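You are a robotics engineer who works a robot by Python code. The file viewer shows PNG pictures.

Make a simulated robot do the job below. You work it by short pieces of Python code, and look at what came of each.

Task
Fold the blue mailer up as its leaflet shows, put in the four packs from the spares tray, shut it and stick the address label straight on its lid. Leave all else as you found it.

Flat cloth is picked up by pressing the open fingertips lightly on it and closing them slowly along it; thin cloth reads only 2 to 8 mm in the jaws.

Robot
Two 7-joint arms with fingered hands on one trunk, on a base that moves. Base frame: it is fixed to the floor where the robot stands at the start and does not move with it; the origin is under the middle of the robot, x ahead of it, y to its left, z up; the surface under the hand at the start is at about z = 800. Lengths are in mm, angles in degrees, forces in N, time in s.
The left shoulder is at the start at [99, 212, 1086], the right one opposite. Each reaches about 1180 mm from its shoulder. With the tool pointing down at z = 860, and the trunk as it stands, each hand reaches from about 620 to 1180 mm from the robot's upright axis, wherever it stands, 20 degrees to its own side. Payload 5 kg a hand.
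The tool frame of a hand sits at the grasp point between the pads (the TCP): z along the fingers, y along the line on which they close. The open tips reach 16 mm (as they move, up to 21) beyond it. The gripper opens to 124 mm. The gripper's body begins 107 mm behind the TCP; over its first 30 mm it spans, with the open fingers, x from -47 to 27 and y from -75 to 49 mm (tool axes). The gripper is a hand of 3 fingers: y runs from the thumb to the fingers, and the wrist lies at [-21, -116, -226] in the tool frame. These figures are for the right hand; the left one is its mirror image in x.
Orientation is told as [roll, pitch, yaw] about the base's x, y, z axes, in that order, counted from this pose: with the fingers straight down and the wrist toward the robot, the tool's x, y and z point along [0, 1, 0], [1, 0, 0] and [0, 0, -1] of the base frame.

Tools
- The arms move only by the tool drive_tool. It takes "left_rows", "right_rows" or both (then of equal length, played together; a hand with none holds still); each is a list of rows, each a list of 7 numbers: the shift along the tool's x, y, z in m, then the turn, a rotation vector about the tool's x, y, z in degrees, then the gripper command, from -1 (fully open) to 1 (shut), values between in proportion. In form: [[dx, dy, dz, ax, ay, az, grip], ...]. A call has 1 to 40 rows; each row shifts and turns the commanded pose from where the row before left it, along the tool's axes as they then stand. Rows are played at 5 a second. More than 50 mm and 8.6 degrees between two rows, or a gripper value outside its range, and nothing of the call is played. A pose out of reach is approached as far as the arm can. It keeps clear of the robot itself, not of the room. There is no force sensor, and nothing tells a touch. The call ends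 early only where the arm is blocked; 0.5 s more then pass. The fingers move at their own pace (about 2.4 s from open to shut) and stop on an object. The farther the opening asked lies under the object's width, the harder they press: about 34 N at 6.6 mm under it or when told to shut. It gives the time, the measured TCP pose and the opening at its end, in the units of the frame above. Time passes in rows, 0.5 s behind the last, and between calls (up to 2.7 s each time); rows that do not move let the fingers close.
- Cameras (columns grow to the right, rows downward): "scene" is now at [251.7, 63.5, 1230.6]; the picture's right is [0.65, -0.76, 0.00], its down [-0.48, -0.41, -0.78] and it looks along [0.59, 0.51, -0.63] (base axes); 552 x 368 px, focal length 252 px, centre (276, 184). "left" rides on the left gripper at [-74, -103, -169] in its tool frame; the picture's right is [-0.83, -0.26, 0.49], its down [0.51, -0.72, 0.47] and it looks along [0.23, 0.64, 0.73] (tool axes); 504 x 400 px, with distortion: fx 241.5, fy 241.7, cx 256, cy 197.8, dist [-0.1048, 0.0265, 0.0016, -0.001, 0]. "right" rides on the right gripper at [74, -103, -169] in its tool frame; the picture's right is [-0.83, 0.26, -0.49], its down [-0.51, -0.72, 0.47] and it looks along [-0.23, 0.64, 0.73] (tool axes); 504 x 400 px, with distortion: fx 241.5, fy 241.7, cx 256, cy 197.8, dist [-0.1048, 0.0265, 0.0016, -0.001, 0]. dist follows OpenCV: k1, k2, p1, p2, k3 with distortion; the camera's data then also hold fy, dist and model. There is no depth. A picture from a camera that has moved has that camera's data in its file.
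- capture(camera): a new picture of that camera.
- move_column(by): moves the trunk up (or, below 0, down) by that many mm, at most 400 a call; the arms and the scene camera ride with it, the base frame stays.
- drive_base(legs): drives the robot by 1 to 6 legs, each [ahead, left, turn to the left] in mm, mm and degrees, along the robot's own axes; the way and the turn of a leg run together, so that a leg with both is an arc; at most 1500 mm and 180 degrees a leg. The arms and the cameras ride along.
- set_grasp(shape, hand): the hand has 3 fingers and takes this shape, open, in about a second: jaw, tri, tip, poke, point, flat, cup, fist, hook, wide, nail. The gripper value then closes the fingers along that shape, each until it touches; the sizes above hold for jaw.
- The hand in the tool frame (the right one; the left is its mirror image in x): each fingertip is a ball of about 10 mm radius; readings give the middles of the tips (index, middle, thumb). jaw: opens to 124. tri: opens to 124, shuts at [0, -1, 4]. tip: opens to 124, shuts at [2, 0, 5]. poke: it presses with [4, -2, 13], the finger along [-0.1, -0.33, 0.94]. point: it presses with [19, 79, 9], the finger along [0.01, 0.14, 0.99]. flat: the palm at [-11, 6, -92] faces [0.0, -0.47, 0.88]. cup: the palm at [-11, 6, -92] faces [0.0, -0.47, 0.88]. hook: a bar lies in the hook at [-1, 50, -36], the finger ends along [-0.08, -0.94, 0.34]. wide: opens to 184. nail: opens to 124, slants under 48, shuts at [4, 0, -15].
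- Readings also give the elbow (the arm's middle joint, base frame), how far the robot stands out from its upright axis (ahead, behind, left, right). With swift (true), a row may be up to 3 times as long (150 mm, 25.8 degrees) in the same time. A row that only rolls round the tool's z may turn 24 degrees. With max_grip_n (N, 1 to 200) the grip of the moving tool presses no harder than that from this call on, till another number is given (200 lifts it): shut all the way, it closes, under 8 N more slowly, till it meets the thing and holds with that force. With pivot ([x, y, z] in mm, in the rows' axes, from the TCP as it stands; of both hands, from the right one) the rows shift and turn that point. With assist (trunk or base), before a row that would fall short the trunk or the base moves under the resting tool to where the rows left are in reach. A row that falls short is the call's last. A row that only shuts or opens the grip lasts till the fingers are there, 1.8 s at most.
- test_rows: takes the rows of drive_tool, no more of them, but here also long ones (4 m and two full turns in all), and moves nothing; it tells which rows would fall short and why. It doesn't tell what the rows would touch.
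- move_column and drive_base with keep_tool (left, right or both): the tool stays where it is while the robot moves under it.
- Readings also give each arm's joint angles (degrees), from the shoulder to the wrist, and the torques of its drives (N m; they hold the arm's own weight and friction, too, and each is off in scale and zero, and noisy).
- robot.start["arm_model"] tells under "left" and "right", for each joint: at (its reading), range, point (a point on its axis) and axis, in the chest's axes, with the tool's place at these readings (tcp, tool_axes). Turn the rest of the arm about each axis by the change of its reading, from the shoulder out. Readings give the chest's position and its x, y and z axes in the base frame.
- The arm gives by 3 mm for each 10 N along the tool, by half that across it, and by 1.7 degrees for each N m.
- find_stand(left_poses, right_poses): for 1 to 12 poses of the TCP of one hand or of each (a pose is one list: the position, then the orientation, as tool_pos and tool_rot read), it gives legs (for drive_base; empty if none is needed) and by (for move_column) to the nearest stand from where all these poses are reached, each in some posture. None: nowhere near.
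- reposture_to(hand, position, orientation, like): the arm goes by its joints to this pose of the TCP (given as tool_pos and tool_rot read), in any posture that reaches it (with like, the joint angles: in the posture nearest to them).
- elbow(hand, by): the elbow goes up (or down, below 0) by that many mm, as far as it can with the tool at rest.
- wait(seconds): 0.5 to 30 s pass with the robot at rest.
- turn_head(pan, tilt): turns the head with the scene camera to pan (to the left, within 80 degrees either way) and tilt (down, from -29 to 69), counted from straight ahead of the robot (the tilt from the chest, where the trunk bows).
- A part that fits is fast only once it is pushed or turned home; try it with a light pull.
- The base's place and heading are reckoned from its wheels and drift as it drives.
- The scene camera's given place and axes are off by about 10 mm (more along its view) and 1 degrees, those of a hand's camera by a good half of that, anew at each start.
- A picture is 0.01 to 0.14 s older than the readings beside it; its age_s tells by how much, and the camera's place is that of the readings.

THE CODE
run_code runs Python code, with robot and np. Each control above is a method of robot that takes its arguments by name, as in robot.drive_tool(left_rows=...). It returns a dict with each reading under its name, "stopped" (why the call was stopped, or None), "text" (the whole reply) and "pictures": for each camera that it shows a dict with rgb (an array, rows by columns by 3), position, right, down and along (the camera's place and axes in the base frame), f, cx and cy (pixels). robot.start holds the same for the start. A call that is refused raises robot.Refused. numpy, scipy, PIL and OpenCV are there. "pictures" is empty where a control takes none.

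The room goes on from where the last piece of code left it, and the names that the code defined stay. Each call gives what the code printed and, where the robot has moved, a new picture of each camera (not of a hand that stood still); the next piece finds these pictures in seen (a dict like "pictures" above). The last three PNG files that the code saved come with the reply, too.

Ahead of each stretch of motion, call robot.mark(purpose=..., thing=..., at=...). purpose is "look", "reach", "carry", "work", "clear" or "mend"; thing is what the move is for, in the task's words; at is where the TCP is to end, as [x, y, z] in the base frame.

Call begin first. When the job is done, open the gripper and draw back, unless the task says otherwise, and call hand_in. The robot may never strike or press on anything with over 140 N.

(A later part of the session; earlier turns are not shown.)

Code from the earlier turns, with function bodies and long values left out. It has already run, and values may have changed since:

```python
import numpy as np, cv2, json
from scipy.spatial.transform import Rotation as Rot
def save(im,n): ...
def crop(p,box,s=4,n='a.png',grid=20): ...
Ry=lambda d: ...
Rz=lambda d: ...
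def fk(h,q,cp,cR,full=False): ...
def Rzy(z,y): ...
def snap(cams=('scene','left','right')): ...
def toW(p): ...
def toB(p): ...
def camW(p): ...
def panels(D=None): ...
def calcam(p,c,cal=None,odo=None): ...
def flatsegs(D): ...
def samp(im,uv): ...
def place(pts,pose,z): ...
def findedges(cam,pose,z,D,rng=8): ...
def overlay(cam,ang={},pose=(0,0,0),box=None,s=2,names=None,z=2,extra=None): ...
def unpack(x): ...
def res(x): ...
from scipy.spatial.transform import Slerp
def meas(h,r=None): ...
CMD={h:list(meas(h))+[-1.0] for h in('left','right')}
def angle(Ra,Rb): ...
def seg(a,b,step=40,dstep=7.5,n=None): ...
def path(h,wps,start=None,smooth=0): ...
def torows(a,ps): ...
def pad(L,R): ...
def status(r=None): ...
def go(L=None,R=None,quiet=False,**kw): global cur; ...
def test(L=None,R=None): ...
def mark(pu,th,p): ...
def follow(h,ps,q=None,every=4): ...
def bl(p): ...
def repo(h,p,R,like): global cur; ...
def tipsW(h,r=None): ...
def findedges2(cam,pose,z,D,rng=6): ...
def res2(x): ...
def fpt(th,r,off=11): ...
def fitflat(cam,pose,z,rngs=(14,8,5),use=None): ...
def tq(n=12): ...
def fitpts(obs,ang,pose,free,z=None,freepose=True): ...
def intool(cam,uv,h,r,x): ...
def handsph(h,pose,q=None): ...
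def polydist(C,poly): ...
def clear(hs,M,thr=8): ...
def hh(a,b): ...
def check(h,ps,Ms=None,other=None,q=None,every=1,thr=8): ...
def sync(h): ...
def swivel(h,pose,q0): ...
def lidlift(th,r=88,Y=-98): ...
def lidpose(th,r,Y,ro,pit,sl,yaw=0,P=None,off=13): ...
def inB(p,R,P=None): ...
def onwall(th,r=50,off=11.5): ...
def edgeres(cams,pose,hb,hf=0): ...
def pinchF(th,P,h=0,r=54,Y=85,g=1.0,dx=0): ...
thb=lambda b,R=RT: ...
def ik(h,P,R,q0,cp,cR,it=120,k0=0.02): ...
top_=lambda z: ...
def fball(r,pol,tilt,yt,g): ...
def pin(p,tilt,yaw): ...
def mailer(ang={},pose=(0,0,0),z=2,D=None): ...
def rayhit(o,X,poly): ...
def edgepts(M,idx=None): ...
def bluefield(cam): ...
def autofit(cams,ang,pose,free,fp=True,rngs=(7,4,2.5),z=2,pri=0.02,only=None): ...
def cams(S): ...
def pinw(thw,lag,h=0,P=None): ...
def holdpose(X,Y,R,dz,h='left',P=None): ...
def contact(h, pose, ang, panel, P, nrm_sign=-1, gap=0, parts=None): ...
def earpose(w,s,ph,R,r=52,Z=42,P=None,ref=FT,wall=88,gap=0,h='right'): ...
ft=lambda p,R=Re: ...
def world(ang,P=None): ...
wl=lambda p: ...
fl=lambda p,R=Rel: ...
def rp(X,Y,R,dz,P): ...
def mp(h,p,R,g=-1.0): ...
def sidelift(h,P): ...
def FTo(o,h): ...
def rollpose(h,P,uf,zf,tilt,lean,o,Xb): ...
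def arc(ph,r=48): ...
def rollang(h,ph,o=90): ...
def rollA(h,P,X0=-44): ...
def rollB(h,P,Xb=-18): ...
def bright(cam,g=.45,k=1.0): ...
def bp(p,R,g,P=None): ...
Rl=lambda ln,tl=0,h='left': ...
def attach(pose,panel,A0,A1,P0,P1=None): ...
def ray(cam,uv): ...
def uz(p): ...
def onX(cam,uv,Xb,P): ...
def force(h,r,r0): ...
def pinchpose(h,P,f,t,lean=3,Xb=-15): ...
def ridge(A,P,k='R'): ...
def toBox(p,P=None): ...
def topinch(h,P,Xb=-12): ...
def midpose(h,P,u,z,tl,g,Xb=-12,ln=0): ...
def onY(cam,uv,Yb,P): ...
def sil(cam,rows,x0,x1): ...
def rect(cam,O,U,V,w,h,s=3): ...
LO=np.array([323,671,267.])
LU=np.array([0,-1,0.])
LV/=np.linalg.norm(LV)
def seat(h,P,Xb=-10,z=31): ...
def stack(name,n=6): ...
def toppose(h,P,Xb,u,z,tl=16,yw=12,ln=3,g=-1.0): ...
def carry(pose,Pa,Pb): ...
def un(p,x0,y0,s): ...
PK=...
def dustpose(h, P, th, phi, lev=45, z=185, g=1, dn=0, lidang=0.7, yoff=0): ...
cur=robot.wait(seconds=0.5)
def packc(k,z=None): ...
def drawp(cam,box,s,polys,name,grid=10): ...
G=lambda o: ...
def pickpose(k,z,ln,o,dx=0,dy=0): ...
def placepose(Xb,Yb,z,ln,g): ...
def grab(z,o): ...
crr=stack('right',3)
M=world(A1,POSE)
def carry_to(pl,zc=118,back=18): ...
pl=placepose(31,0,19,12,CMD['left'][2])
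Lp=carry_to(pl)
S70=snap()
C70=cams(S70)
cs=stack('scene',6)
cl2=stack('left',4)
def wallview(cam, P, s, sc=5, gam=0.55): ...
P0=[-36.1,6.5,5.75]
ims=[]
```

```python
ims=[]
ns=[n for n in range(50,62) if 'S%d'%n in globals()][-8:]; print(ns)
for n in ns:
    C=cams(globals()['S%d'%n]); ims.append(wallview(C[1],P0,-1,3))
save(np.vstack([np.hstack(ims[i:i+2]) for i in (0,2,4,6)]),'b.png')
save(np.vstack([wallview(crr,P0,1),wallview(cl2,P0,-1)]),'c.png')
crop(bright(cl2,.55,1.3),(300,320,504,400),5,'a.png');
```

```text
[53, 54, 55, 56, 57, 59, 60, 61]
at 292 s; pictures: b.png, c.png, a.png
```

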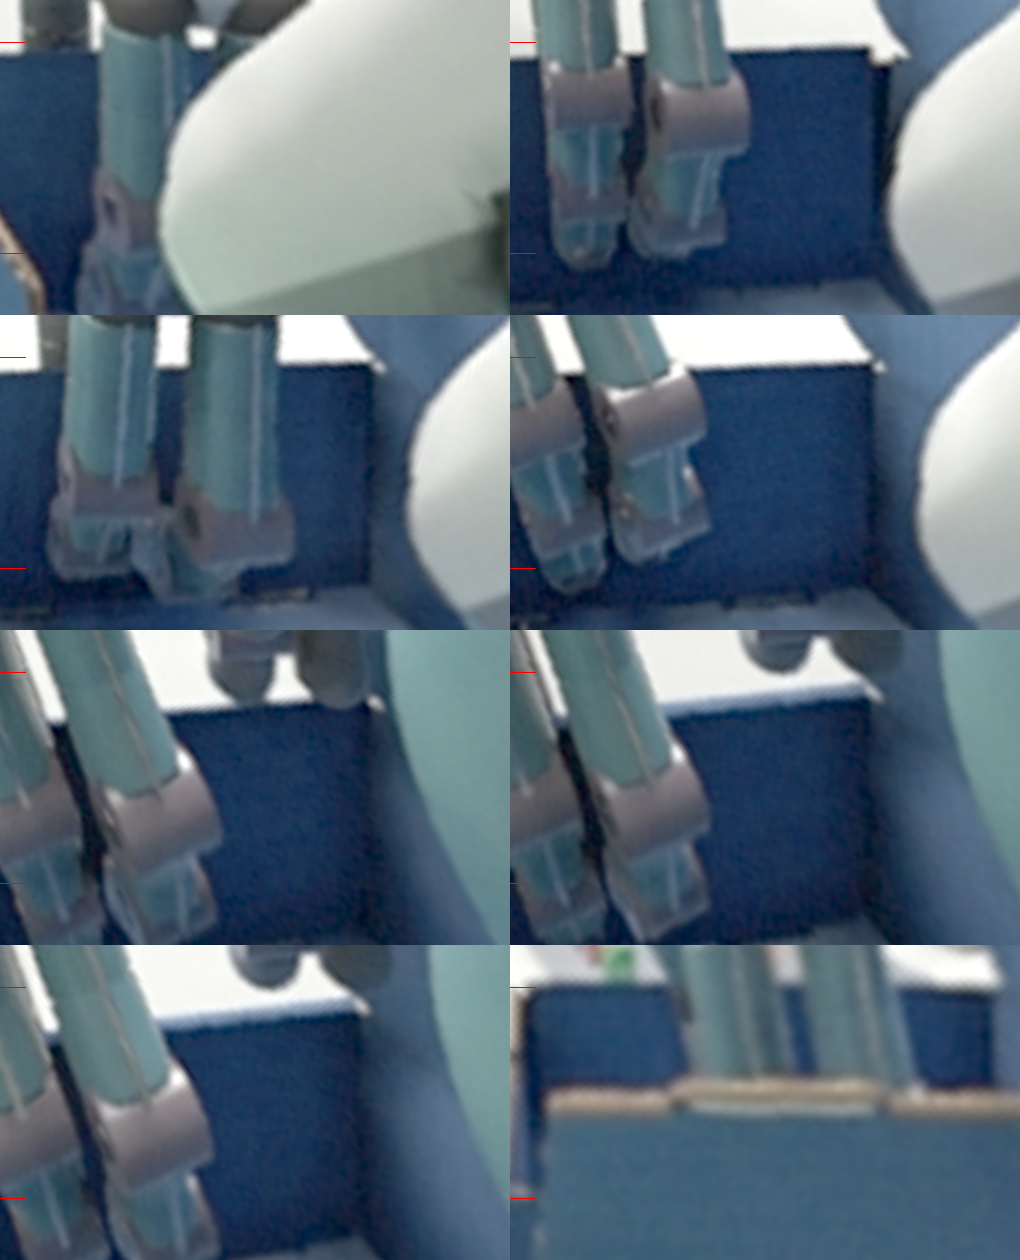

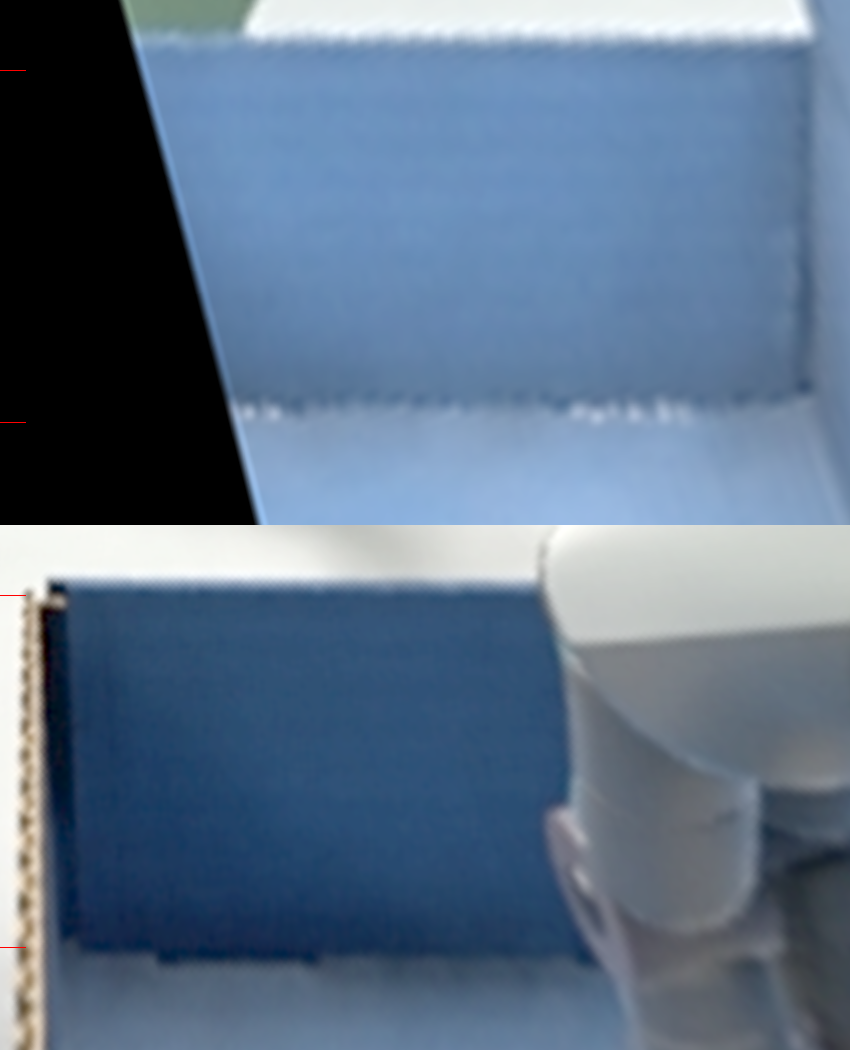

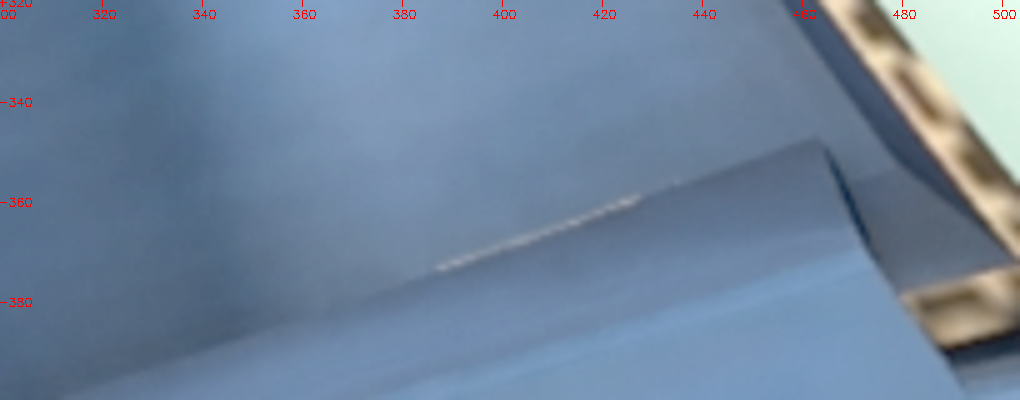

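```python
p,R,g=CMD['left']
mark('clear','white pack (FITTINGS)',p+[-25,20,100])
Lp=[[p+[0,0,1],R,G(83)]]+path('left',[(p+[-2,0,30],None,G(83),30),(p+[-18,6,95],None,None,33),(np.array([-30,55,122.]),None,None,45)],start=[p+[0,0,1],R,G(83)],smooth=1)
r=go([[p,R,G(83)]]+Lp[1:])
ca=stack('left',5); S71=snap(); C71=cams(S71)
crop(bright(ca,.7,1.2),(150,60,450,400),3,'a.png');
```

```text
t 294.5 stopped None
left W [-27.   53.2 121.9] err [ 3.  -1.8 -0.1] rot err [-0.2 -0.1  0.1] open 83.8 q [ 80.  32. -41. 104.  72. -81. -36.] elb [-348.  449.  152.]
right W [  67.8 -212.7  184.1] err [ 1.9 -0.3 -0.9] rot err [0.4 0.1 0.1] open 21.1 q [ 73.  49. -44.  79. 150. -44.   1.] elb [-445. -553.  175.]
at 295 s; pictures: scene, left, a.png
```

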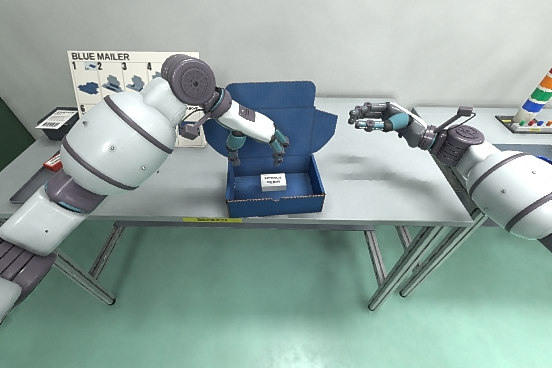

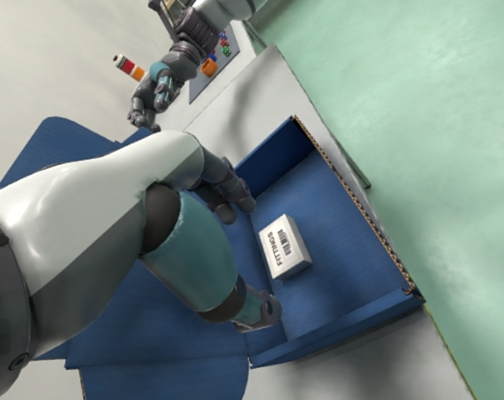

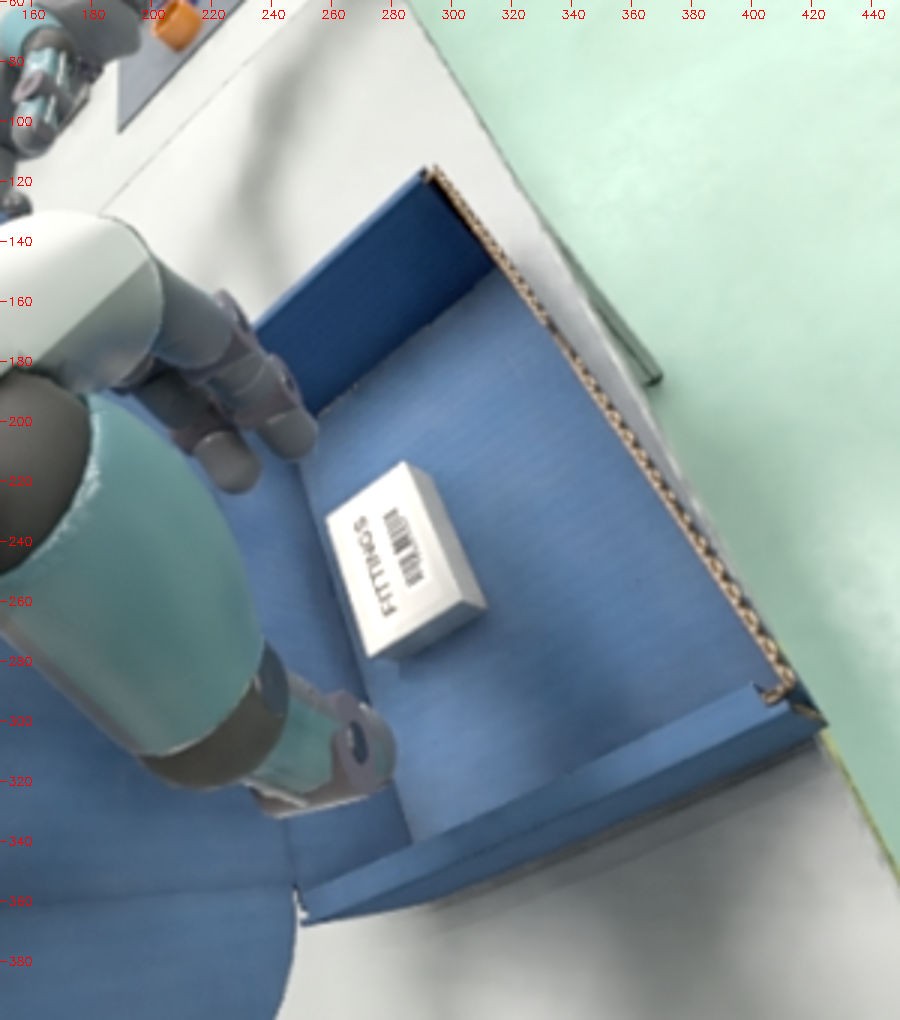

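```python
crop(bright(ca,.5,1.4),(235,105,325,205),9,'a.png',grid=10); crop(bright(ca,.6,1.3),(365,265,435,325),14,'b.png',grid=10); crop(bright(cl2,.6,1.3),(440,335,504,400),14,'c.png',grid=10);
```

```text
at 295 s; pictures: a.png, b.png, c.png
```

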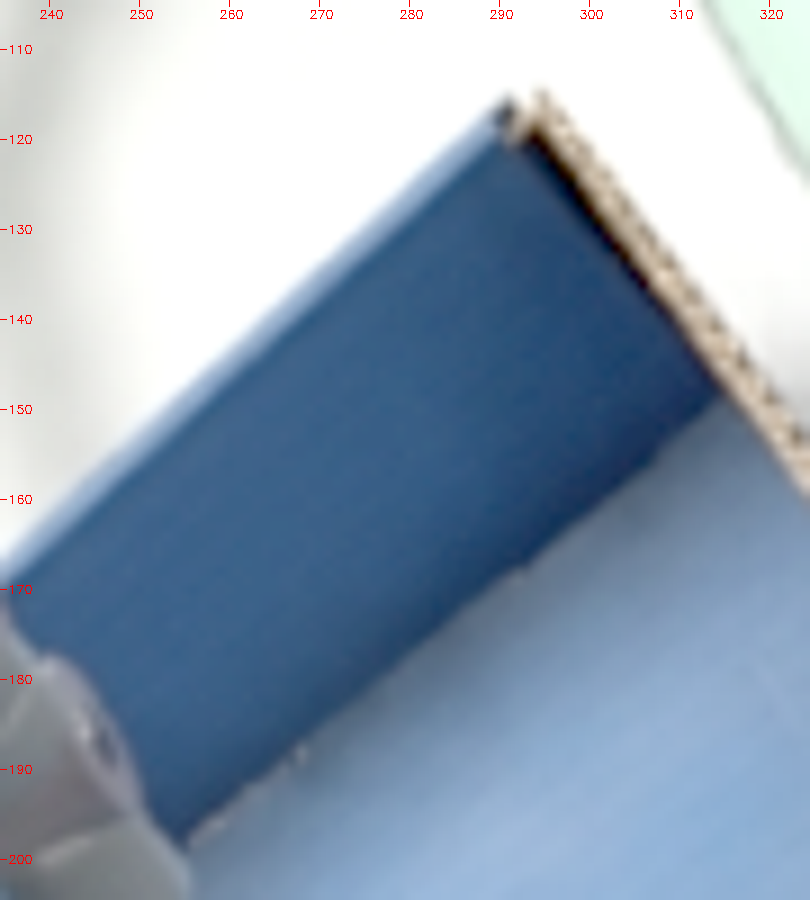

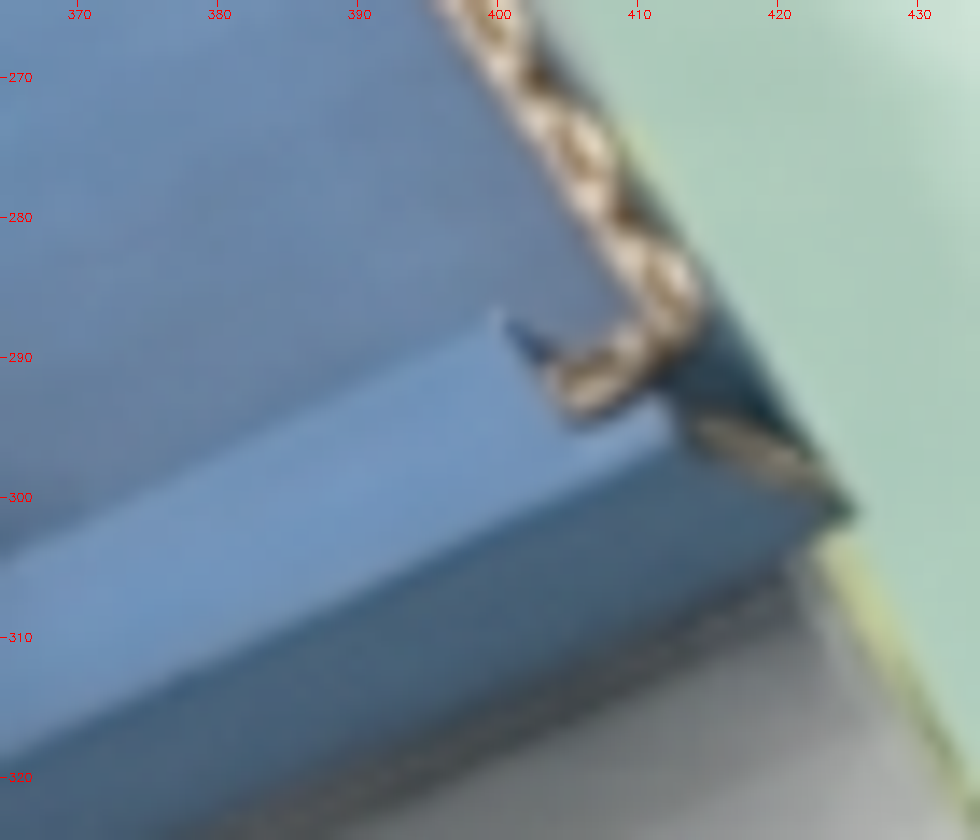

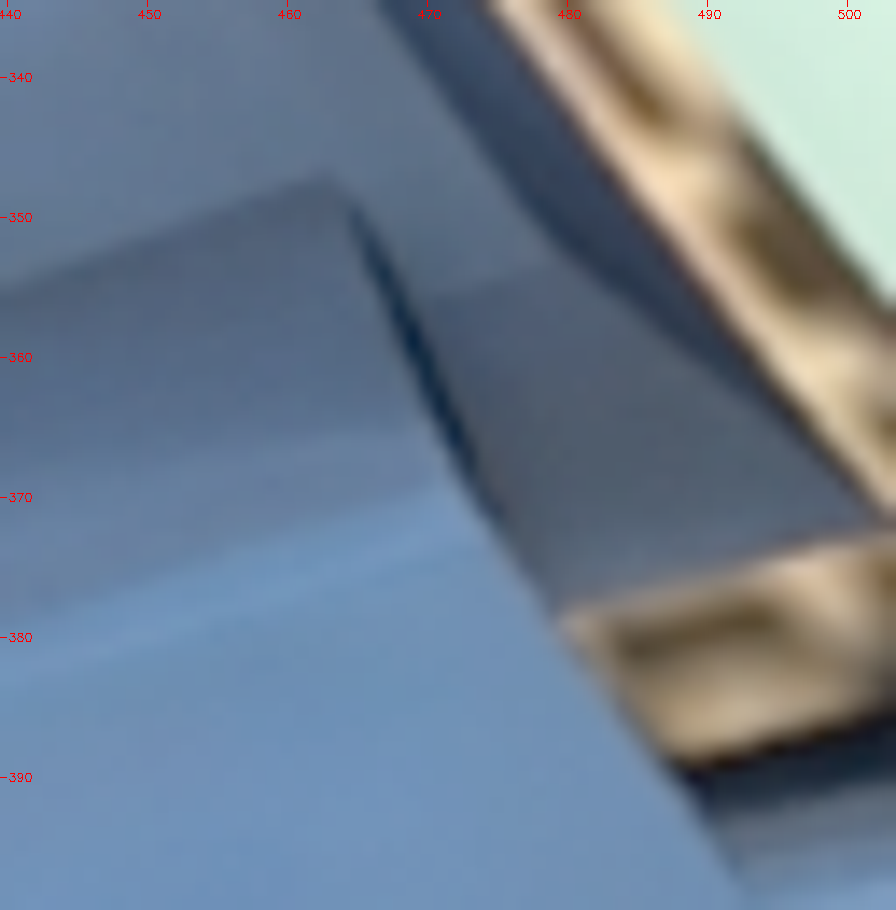

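```python
PK['red'].update(c=(77.5,701),yaw=68,top=26)
def goto_pre(k,ln,o,z=80):
    pre=pickpose(k,z,ln,o); p,R,g=CMD['left']; Rs=Slerp([0,1],Rot.from_matrix([R,pre[1]]))
    a=np.array([-38,200,128.]); b=np.array([pre[0][0]-12,pre[0][1]-70,118])
    w=[]
    if p[2]<100: w+=[(p+[-2,0,30],None,None,30),(np.array([min(p[0],-25),p[1]+8,116.]),None,None,34)]
    w+=[(a,Rs(.06).as_matrix(),None,48),(b,Rs(.92).as_matrix(),pre[2],48,8),(pre[0],pre[1],None,32)]
    return path('left',w,smooth=1),pre
Lp,pre=goto_pre('red',10,80)
print(len(Lp),[(i,w) for i,w in enumerate([clear(handsph('left',b),M,15) for b in Lp]) if w])
b=pickpose('red',21.5,10,80); print(clear(handsph('left',b),M,25))
mark('reach','red pack (FUSES)',pre[0])
r=go(Lp)
ca=stack('left',4); cs=stack('scene',3)
drawp(ca,(180,140,380,370),4,[packc(k) for k in PK if k!='white'],'a.png')
drawp(cs,(5,125,145,215),7,[packc(k) for k in PK if k!='white'],'b.png')
```

```text
17 [(4, 'dL/mid:11')]
tray/idx:-8 tray/mid:-4 tray/thb:-6 table/idx:5
t 298.4 stopped None
left W [ 72.5 696.1  78.2] err [-3.9 -2.1 -1.8] rot err [-0.4  0.1  0.1] open 80.1 q [ 76.  56. -22.  61.  70. -67. -39.] elb [-461.  602.  233.]
right W [  66.6 -211.9  184.9] err [ 0.7  0.4 -0.1] rot err [0.3 0.  0.1] open 21.1 q [ 73.  49. -44.  79. 150. -44.   1.] elb [-439. -555.  174.]
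at 298 s; pictures: scene, left, a.png, b.png
```

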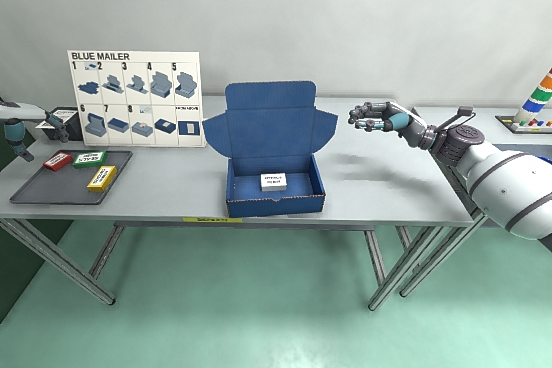

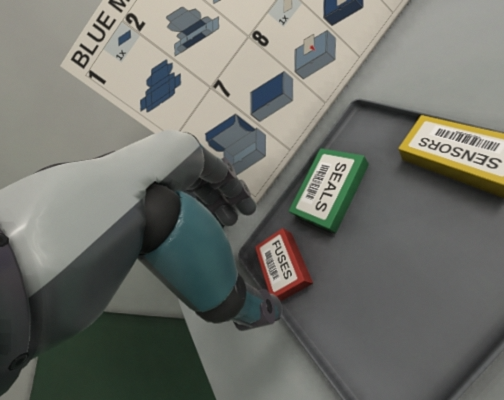

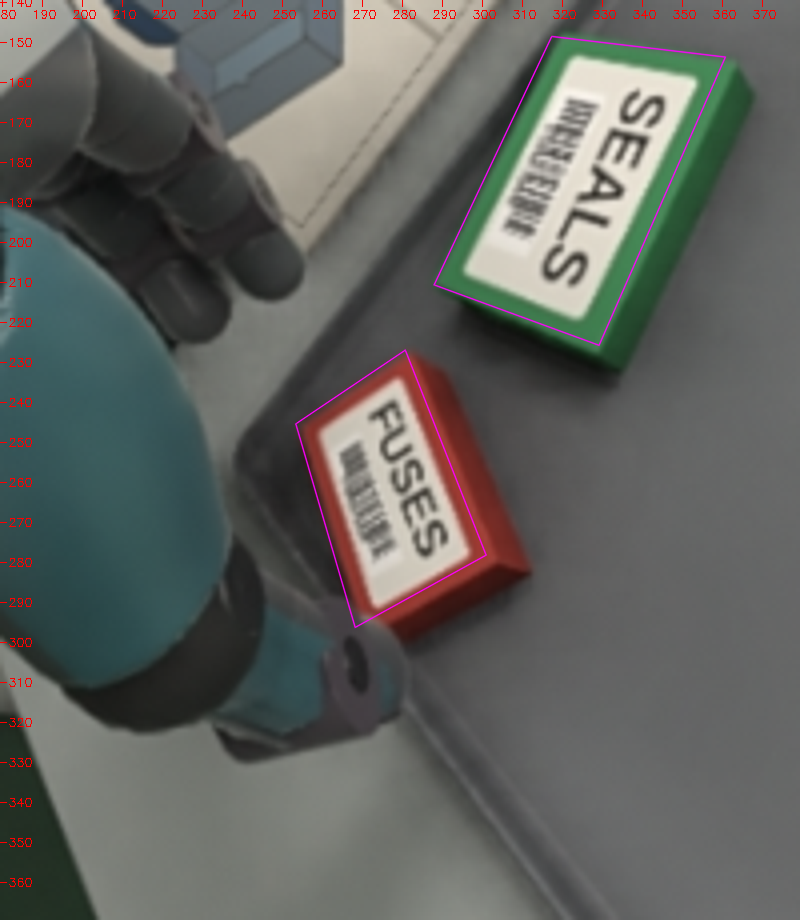

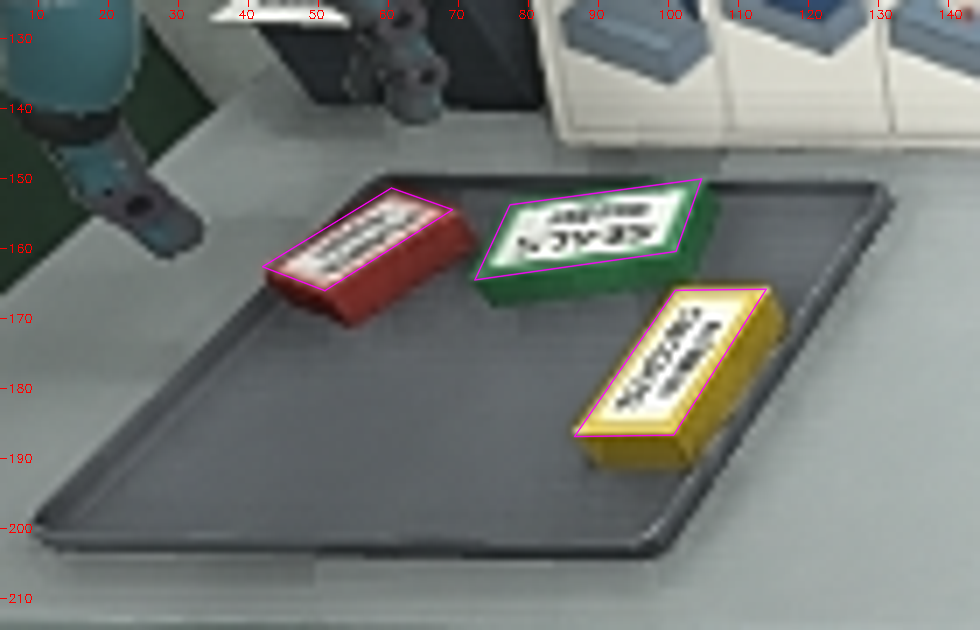

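```python
CLEAF=ca
PK['red'].update(c=(76,700)); PK['green'].update(c=(90.5,603.5)); PK['yellow'].update(c=(1.5,519.5))
def descend(b,zs,err):
    p0=CMD['left'][0]; out=[]
    for i,z in enumerate(zs):
        u=min(1,(i+1)/2); xy=p0[:2]*(1-u)+(b[0][:2]-err[:2])*u
        out.append([np.array([*xy,z-err[2]*0]),b[1],b[2]])
    return out
err=meas('left')[0]-CMD['left'][0]
b=pickpose('red',21,10,75,dy=1)
mark('reach','red pack (FUSES)',b[0])
r=go(descend(b,(62,44,30,22,21),err*0.7)); print(tipsW('left'))
p,R,g=CMD['left']; r=go([[p,R,G(48)]]); print(tipsW('left')); zpick=meas('left')[0][2]
save(rect(bright(CLEAF,.8,1.1),LO+[0,20,0],LU,LV,460,310,2.4),'a.png')
```

```text
t 299.6 stopped None
left W [ 74.9 696.5  21.8] err [-1.8 -2.6  0.8] rot err [-0.1 -0.3 -0. ] open 74.7 q [ 74.  54. -23.  58.  70. -62. -42.] elb [-462.  591.  210.]
right W [  67.5 -212.9  184.5] err [ 1.6 -0.6 -0.5] rot err [0.3 0.  0.1] open 21.1 q [ 73.  49. -44.  79. 150. -44.   1.] elb [-444. -556.  174.]
[[116.15 672.29  15.44]
 [124.13 693.71  19.46]
 [ 30.93 714.46  17.43]]
t 300.7 stopped None
left W [ 74.7 696.3  21.8] err [-1.9 -2.7  0.8] rot err [-0.1 -0.4 -0. ] open 59.4 q [ 74.  54. -23.  58.  70. -62. -42.] elb [-461.  594.  213.]
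right W [  67.5 -212.8  184.3] err [ 1.7 -0.5 -0.7] rot err [0.4 0.1 0.1] open 21.1 q [ 73.  49. -44.  79. 150. -44.   1.] elb [-444. -555.  176.]
[[109.5  674.72  15.06]
 [118.14 694.85  19.33]
 [ 38.1  711.89  17.99]]
at 301 s; pictures: scene, left, a.png
```

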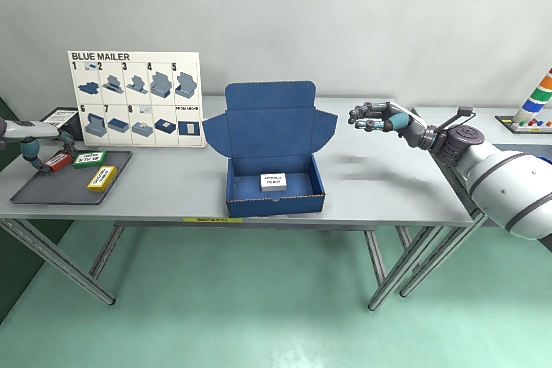

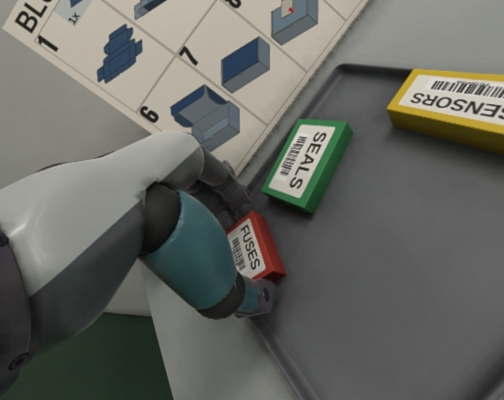

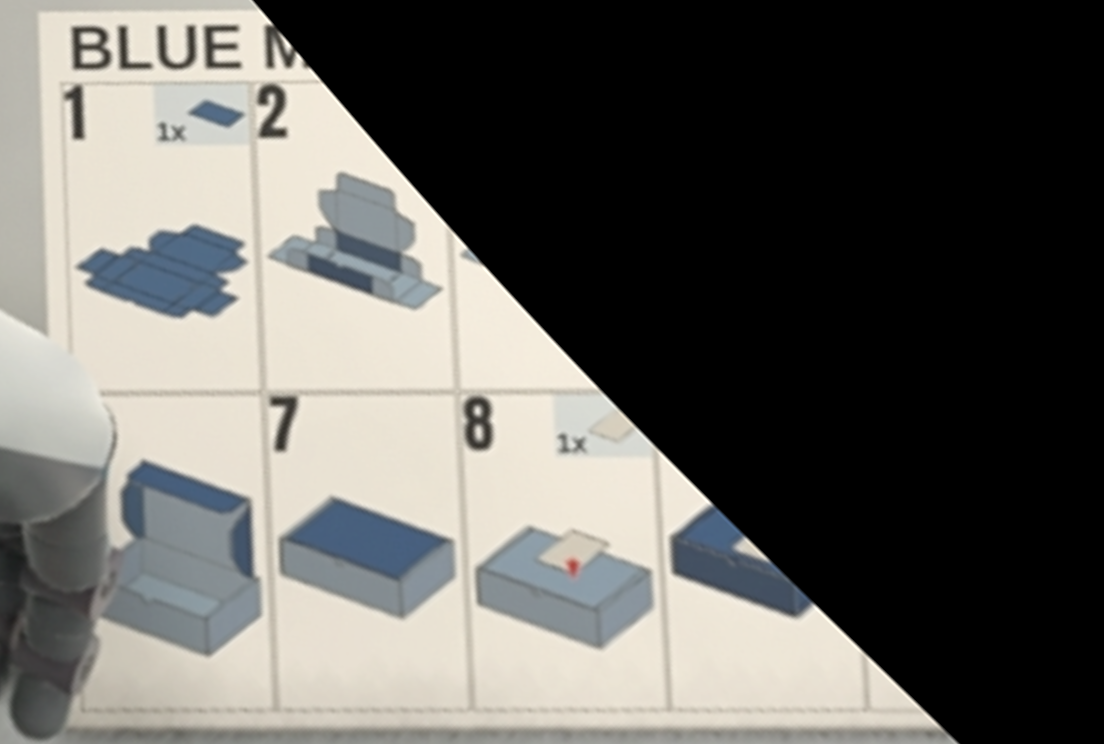

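```python
pl=placepose(31,0,40,10,CMD['left'][2])
Lp=carry_to(pl)
print(len(Lp),[(i,w) for i,w in enumerate([clear(handsph('left',b),M,10) for b in Lp]) if w], clear(handsph('left',[pl[0],pl[1],G(76)]),M,15))
mark('carry','red pack (FUSES) into the blue mailer',pl[0])
r=go(Lp); print(tipsW('left'))
S72=snap(); C72=cams(S72)
crop(C72[0],(200,130,350,230),6,'a.png'); crop(bright(C72[1],.7,1.2),(180,150,360,340),4,'b.png');
```

```text
25 [(0, 'tray/idx:9'), (22, 'T/wrist:7'), (23, 'T/wrist:7'), (24, 'T/wrist:6')] lid/wrist:11 T/wrist:6 dL/wrist:13
t 306.3 stopped None
left W [-6.1 10.9 42. ] err [ 0.2 -2.2  2. ] rot err [-0.3 -0.1 -0.2] open 59.2 q [ 78.  27. -45.  96.  68. -76. -40.] elb [-348.  408.  121.]
right W [  67.7 -212.6  184.4] err [ 1.8 -0.3 -0.6] rot err [0.3 0.  0.1] open 21.1 q [ 73.  49. -44.  79. 150. -44.   1.] elb [-443. -556.  177.]
[[ -9.18 -28.76  35.78]
 [ 14.53 -26.62  40.12]
 [ -9.46  50.3   38.62]]
at 306 s; pictures: scene, left, a.png, b.png
```

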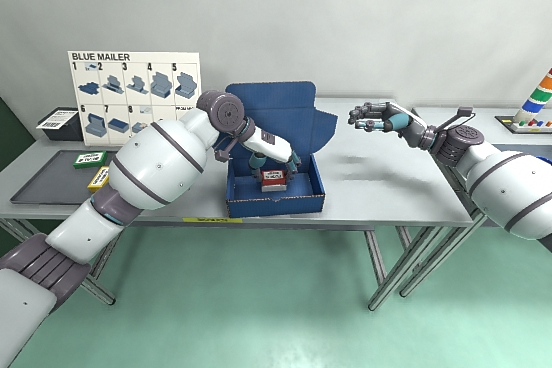

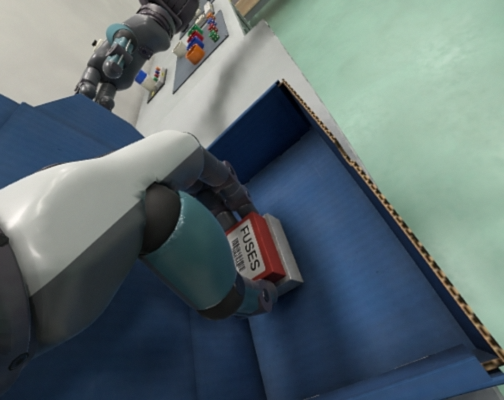

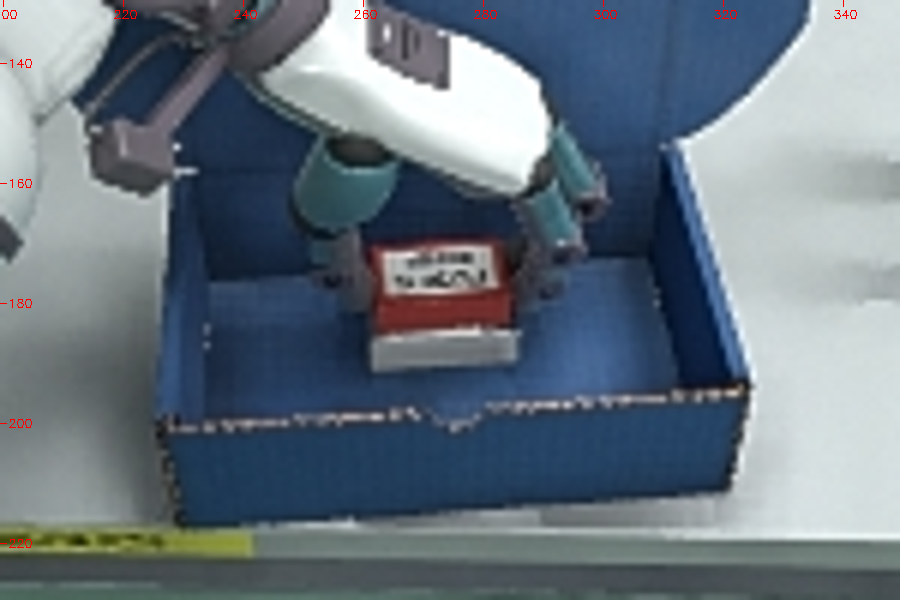

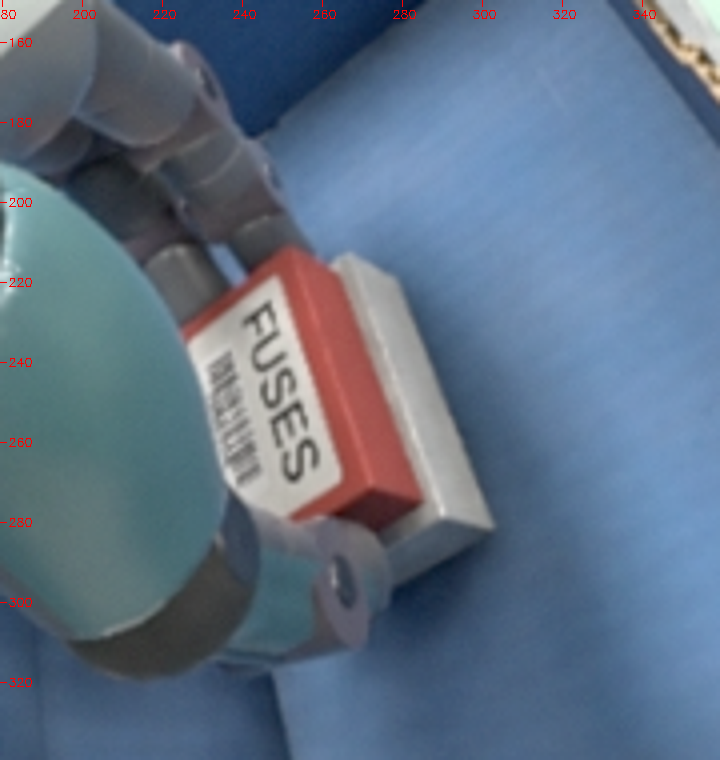

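```python
def release_and_pre(orel,k,ln,o):
    p,R,g=CMD['left']
    mark('clear','pack in the blue mailer',p+[-20,8,80])
    go([[p,R,G(orel)]],quiet=True)
    Lp,pre=goto_pre(k,ln,o)
    print(len(Lp),[(i,w) for i,w in enumerate([clear(handsph('left',b),M,8) for b in Lp]) if w])
    return Lp,pre
def goto_pre(k,ln,o,z=75):
    pre=pickpose(k,z,ln,o); p,R,g=CMD['left']; Rs=Slerp([0,1],Rot.from_matrix([R,pre[1]]))
    a=np.array([-48,200,128.]); b=np.array([pre[0][0]-12,pre[0][1]-70,112])
    w=[(p+[-6,0,30],None,None,31),(np.array([min(p[0]-8,-32),p[1]+8,116.]),None,None,34)]
    w+=[(a,Rs(.06).as_matrix(),None,48),(b,Rs(.92).as_matrix(),pre[2],48,8),(pre[0],pre[1],None,32)]
    return path('left',w,smooth=1),pre
Lp,pre=release_and_pre(75,'green',9,99)
b=pickpose('green',20.5,9,99)
test(Lp+[b])
mark('reach','green pack (SEALS)',pre[0])
r=go(Lp)
ca=stack('left',4); cs=stack('scene',3)
drawp(ca,(180,140,380,370),4,[packc(k) for k in ('green','yellow')],'a.png')
crop(ca,(40,200,240,400),4,'b.png'); CLAB1=ca
```

```text
18 []
19 rows: every row is in reach
left fingertips at the last pose, as now bent (base frame): [[534.0, 670.0, 813.0], [553.0, 683.0, 817.0], [486.0, 754.0, 816.0]]
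t 311.8 stopped None
left W [ 89.4 601.7  72.9] err [ 1.8 -1.  -2.1] rot err [-0.6  0.3 -0.2] open 97.8 q [ 93.  45. -30.  38.  85. -92. -95.] elb [-361.  541.  267.]
right W [  68.1 -212.5  184.1] err [ 2.2 -0.2 -0.9] rot err [0.3 0.  0.1] open 21.1 q [ 73.  49. -44.  79. 150. -44.   1.] elb [-443. -556.  177.]
at 312 s; pictures: scene, left, a.png, b.png
```

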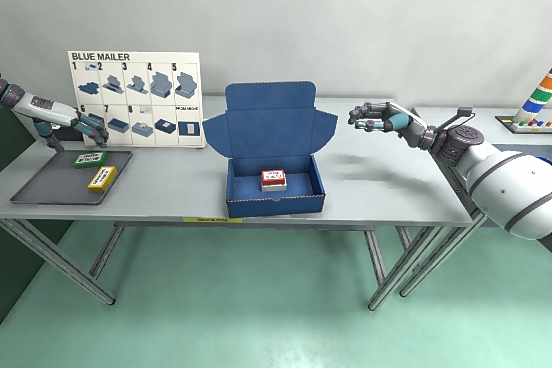

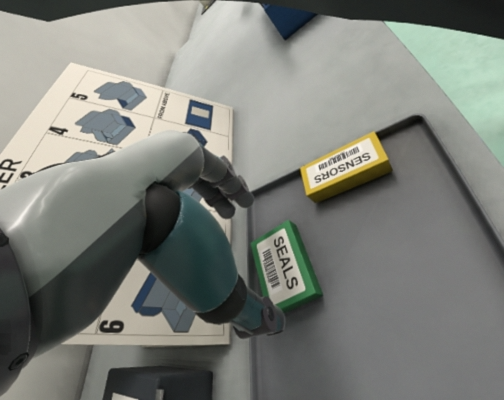

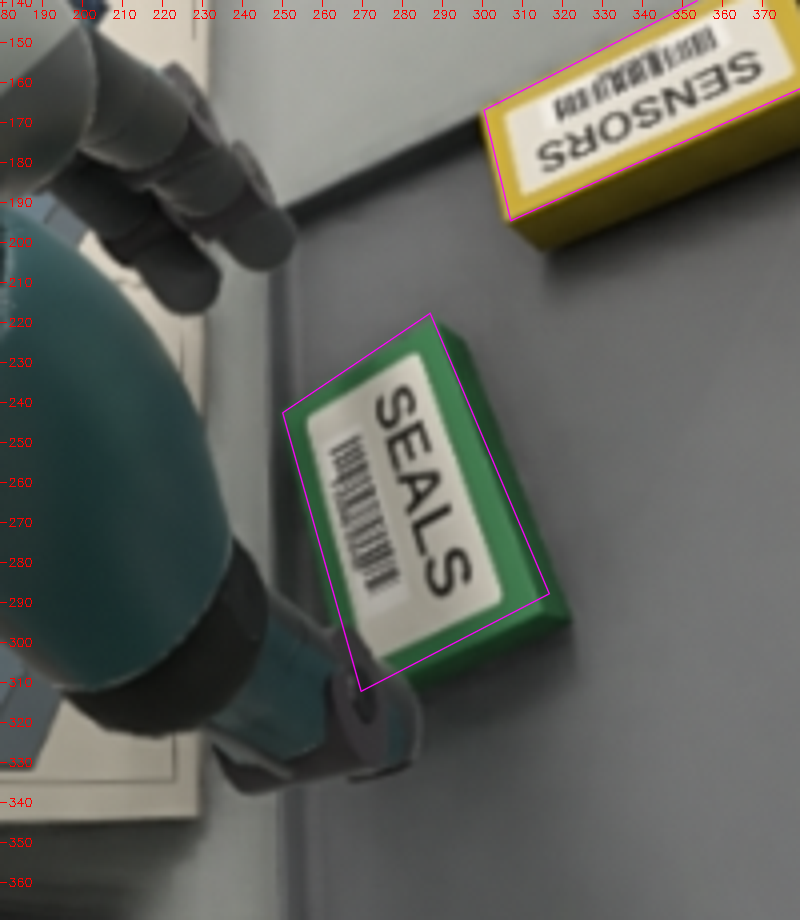

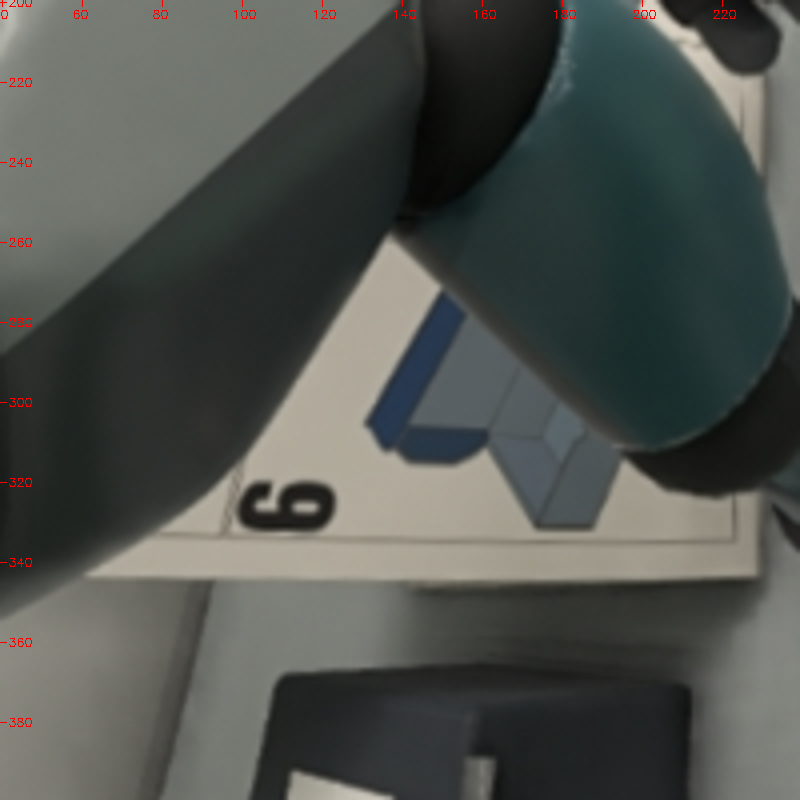

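```python
err=meas('left')[0]-CMD['left'][0]
b=pickpose('green',20,9,97)
mark('reach','green pack (SEALS)',b[0])
r=go(descend(b,(58,41,28,21,20),err*0.7),quiet=True)
p,R,g=CMD['left']; r=go([[p,R,G(70)]]); print(tipsW('left')); pick=meas('left')[0].copy()
S73=snap(); crop(S73['left'],(180,150,360,340),4,'b.png')
if 76<cur['left_opening']<84:
    pl=placepose(-27,0,pick[2]-2.5,9,CMD['left'][2])
    Lp=carry_to(pl,back=4)
    print(len(Lp),[(i,w) for i,w in enumerate([clear(handsph('left',b),M,8) for b in Lp]) if w], clear(handsph('left',[pl[0],pl[1],G(96)]),M,15))
    mark('carry','green pack (SEALS) into the blue mailer',pl[0])
    r=go(Lp); print(tipsW('left'))
    S74=snap(); C74=cams(S74)
    crop(C74[0],(200,130,350,230),6,'a.png'); crop(bright(C74[1],.7,1.2),(180,150,360,340),4,'c.png');
```

```text
t 313.9 stopped None
left W [ 86.4 602.   20.2] err [ 0.1 -1.5  0.2] rot err [-0.6 -0.1 -0. ] open 82.4 q [ 90.  44. -29.  36.  84. -89. -98.] elb [-360.  533.  247.]
right W [  67.4 -212.8  184.5] err [ 1.6 -0.5 -0.5] rot err [0.4 0.1 0.1] open 21.1 q [ 73.  49. -44.  79. 150. -44.   1.] elb [-443. -556.  177.]
[[ 92.44 551.34  14.93]
 [115.13 556.83  17.78]
 [ 74.31 651.68  16.1 ]]
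24 [(22, 'base/idx:6 table/idx:9'), (23, 'base/idx:-2 base/mid:2 base/thb:0 table/idx:2')] base/idx:-2 base/mid:2 base/thb:1 table/idx:2
t 319.1 stopped None
left W [-65.1   4.6  20.6] err [-1.1 -2.5  2.9] rot err [-0.7  0.2 -0.1] open 78.6 q [ 73.  30. -46. 104.  67. -75. -35.] elb [-376.  431.  101.]
right W [  67.5 -212.7  184.6] err [ 1.6 -0.3 -0.4] rot err [0.3 0.  0.1] open 21.1 q [ 73.  49. -44.  79. 150. -44.   1.] elb [-445. -558.  177.]
[[-67.85 -44.94  15.07]
 [-44.32 -43.75  18.68]
 [-70.84  55.08  16.03]]
at 319 s; pictures: scene, left, b.png, a.png, c.png
```

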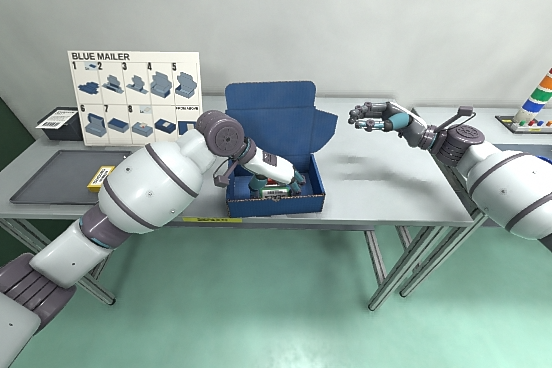

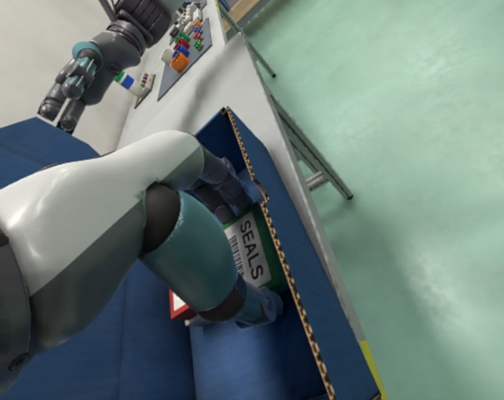

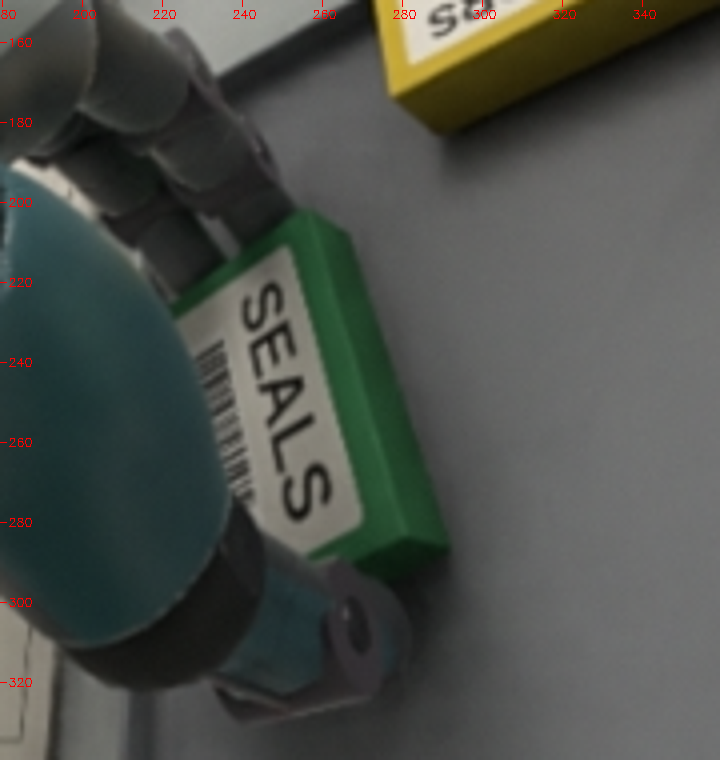

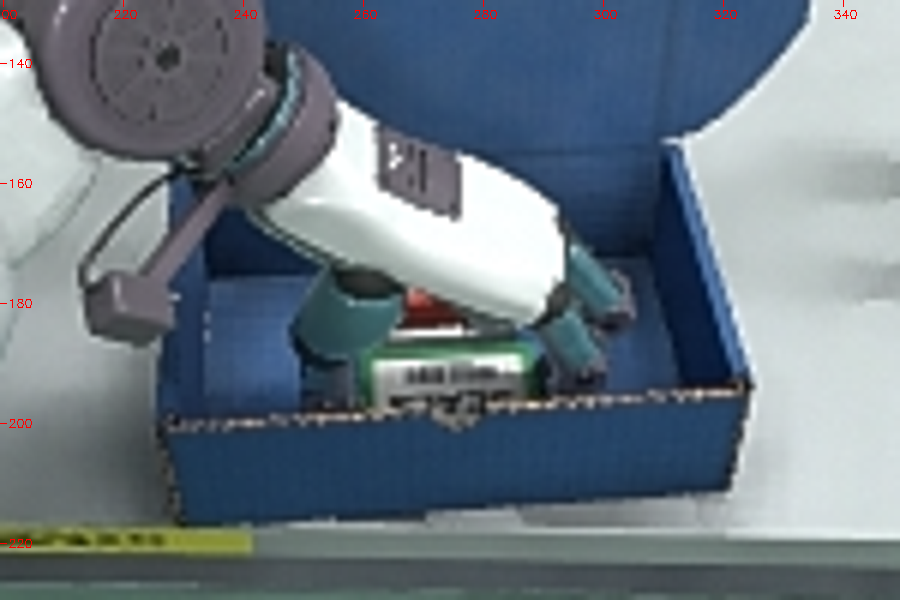

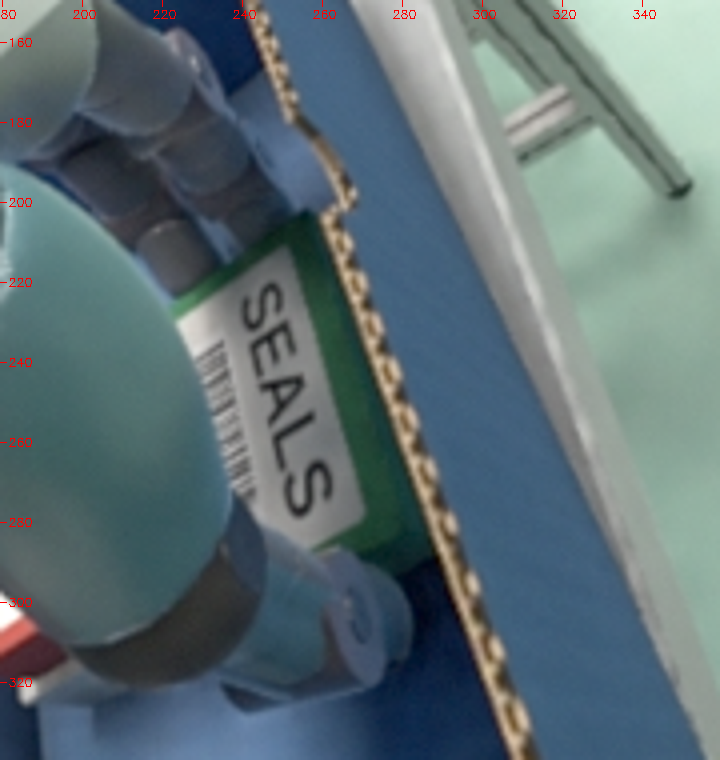

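```python
def goto_pre(k,ln,o,z=75):
    pre=pickpose(k,z,ln,o); p,R,g=CMD['left']; Rs=Slerp([0,1],Rot.from_matrix([R,pre[1]]))
    a=np.array([-72,190,128.]); b=np.array([pre[0][0]-12,pre[0][1]-60,108])
    w=[(p+[0,0,30],None,None,31),(np.array([p[0]-2,p[1]+8,116.]),None,None,34)]
    w+=[(a,Rs(.15).as_matrix(),None,48),(b,Rs(.9).as_matrix(),pre[2],48,8.3),(pre[0],pre[1],None,35,8.3)]
    return path('left',w,smooth=1),pre
Lp,pre=release_and_pre(94,'yellow',8,106)
b=pickpose('yellow',20.5,8,106)
test(Lp+[b])
mark('reach','yellow pack (SENSORS)',pre[0])
r=go(Lp)
ca=stack('left',4); cs=stack('scene',3)
drawp(ca,(180,140,380,370),4,[packc(k) for k in ('yellow',)],'a.png')
CLEAF2=ca; save(rect(bright(ca,.8,1.1),LO+[0,20,0],LU,LV,460,310,2.4),'b.png'); crop(cs,(200,130,350,230),6,'c.png');
```

```text
18 []
19 rows: every row is in reach
left fingertips at the last pose, as now bent (base frame): [[519.0, 618.0, 813.0], [507.0, 639.0, 816.0], [406.0, 583.0, 815.0]]
t 324.8 stopped None
left W [  1.7 514.9  74.3] err [ 0.  -1.6 -0.7] rot err [-0.3  0.4  0.3] open 106.0 q [ 60.  59. -22. 100.  45. -74.  20.] elb [-528.  616.  194.]
right W [  67.7 -213.   184.4] err [ 1.8 -0.7 -0.6] rot err [0.4 0.1 0.1] open 21.1 q [ 73.  49. -44.  79. 150. -44.   1.] elb [-443. -557.  178.]
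at 325 s; pictures: scene, left, a.png, b.png, c.png
```

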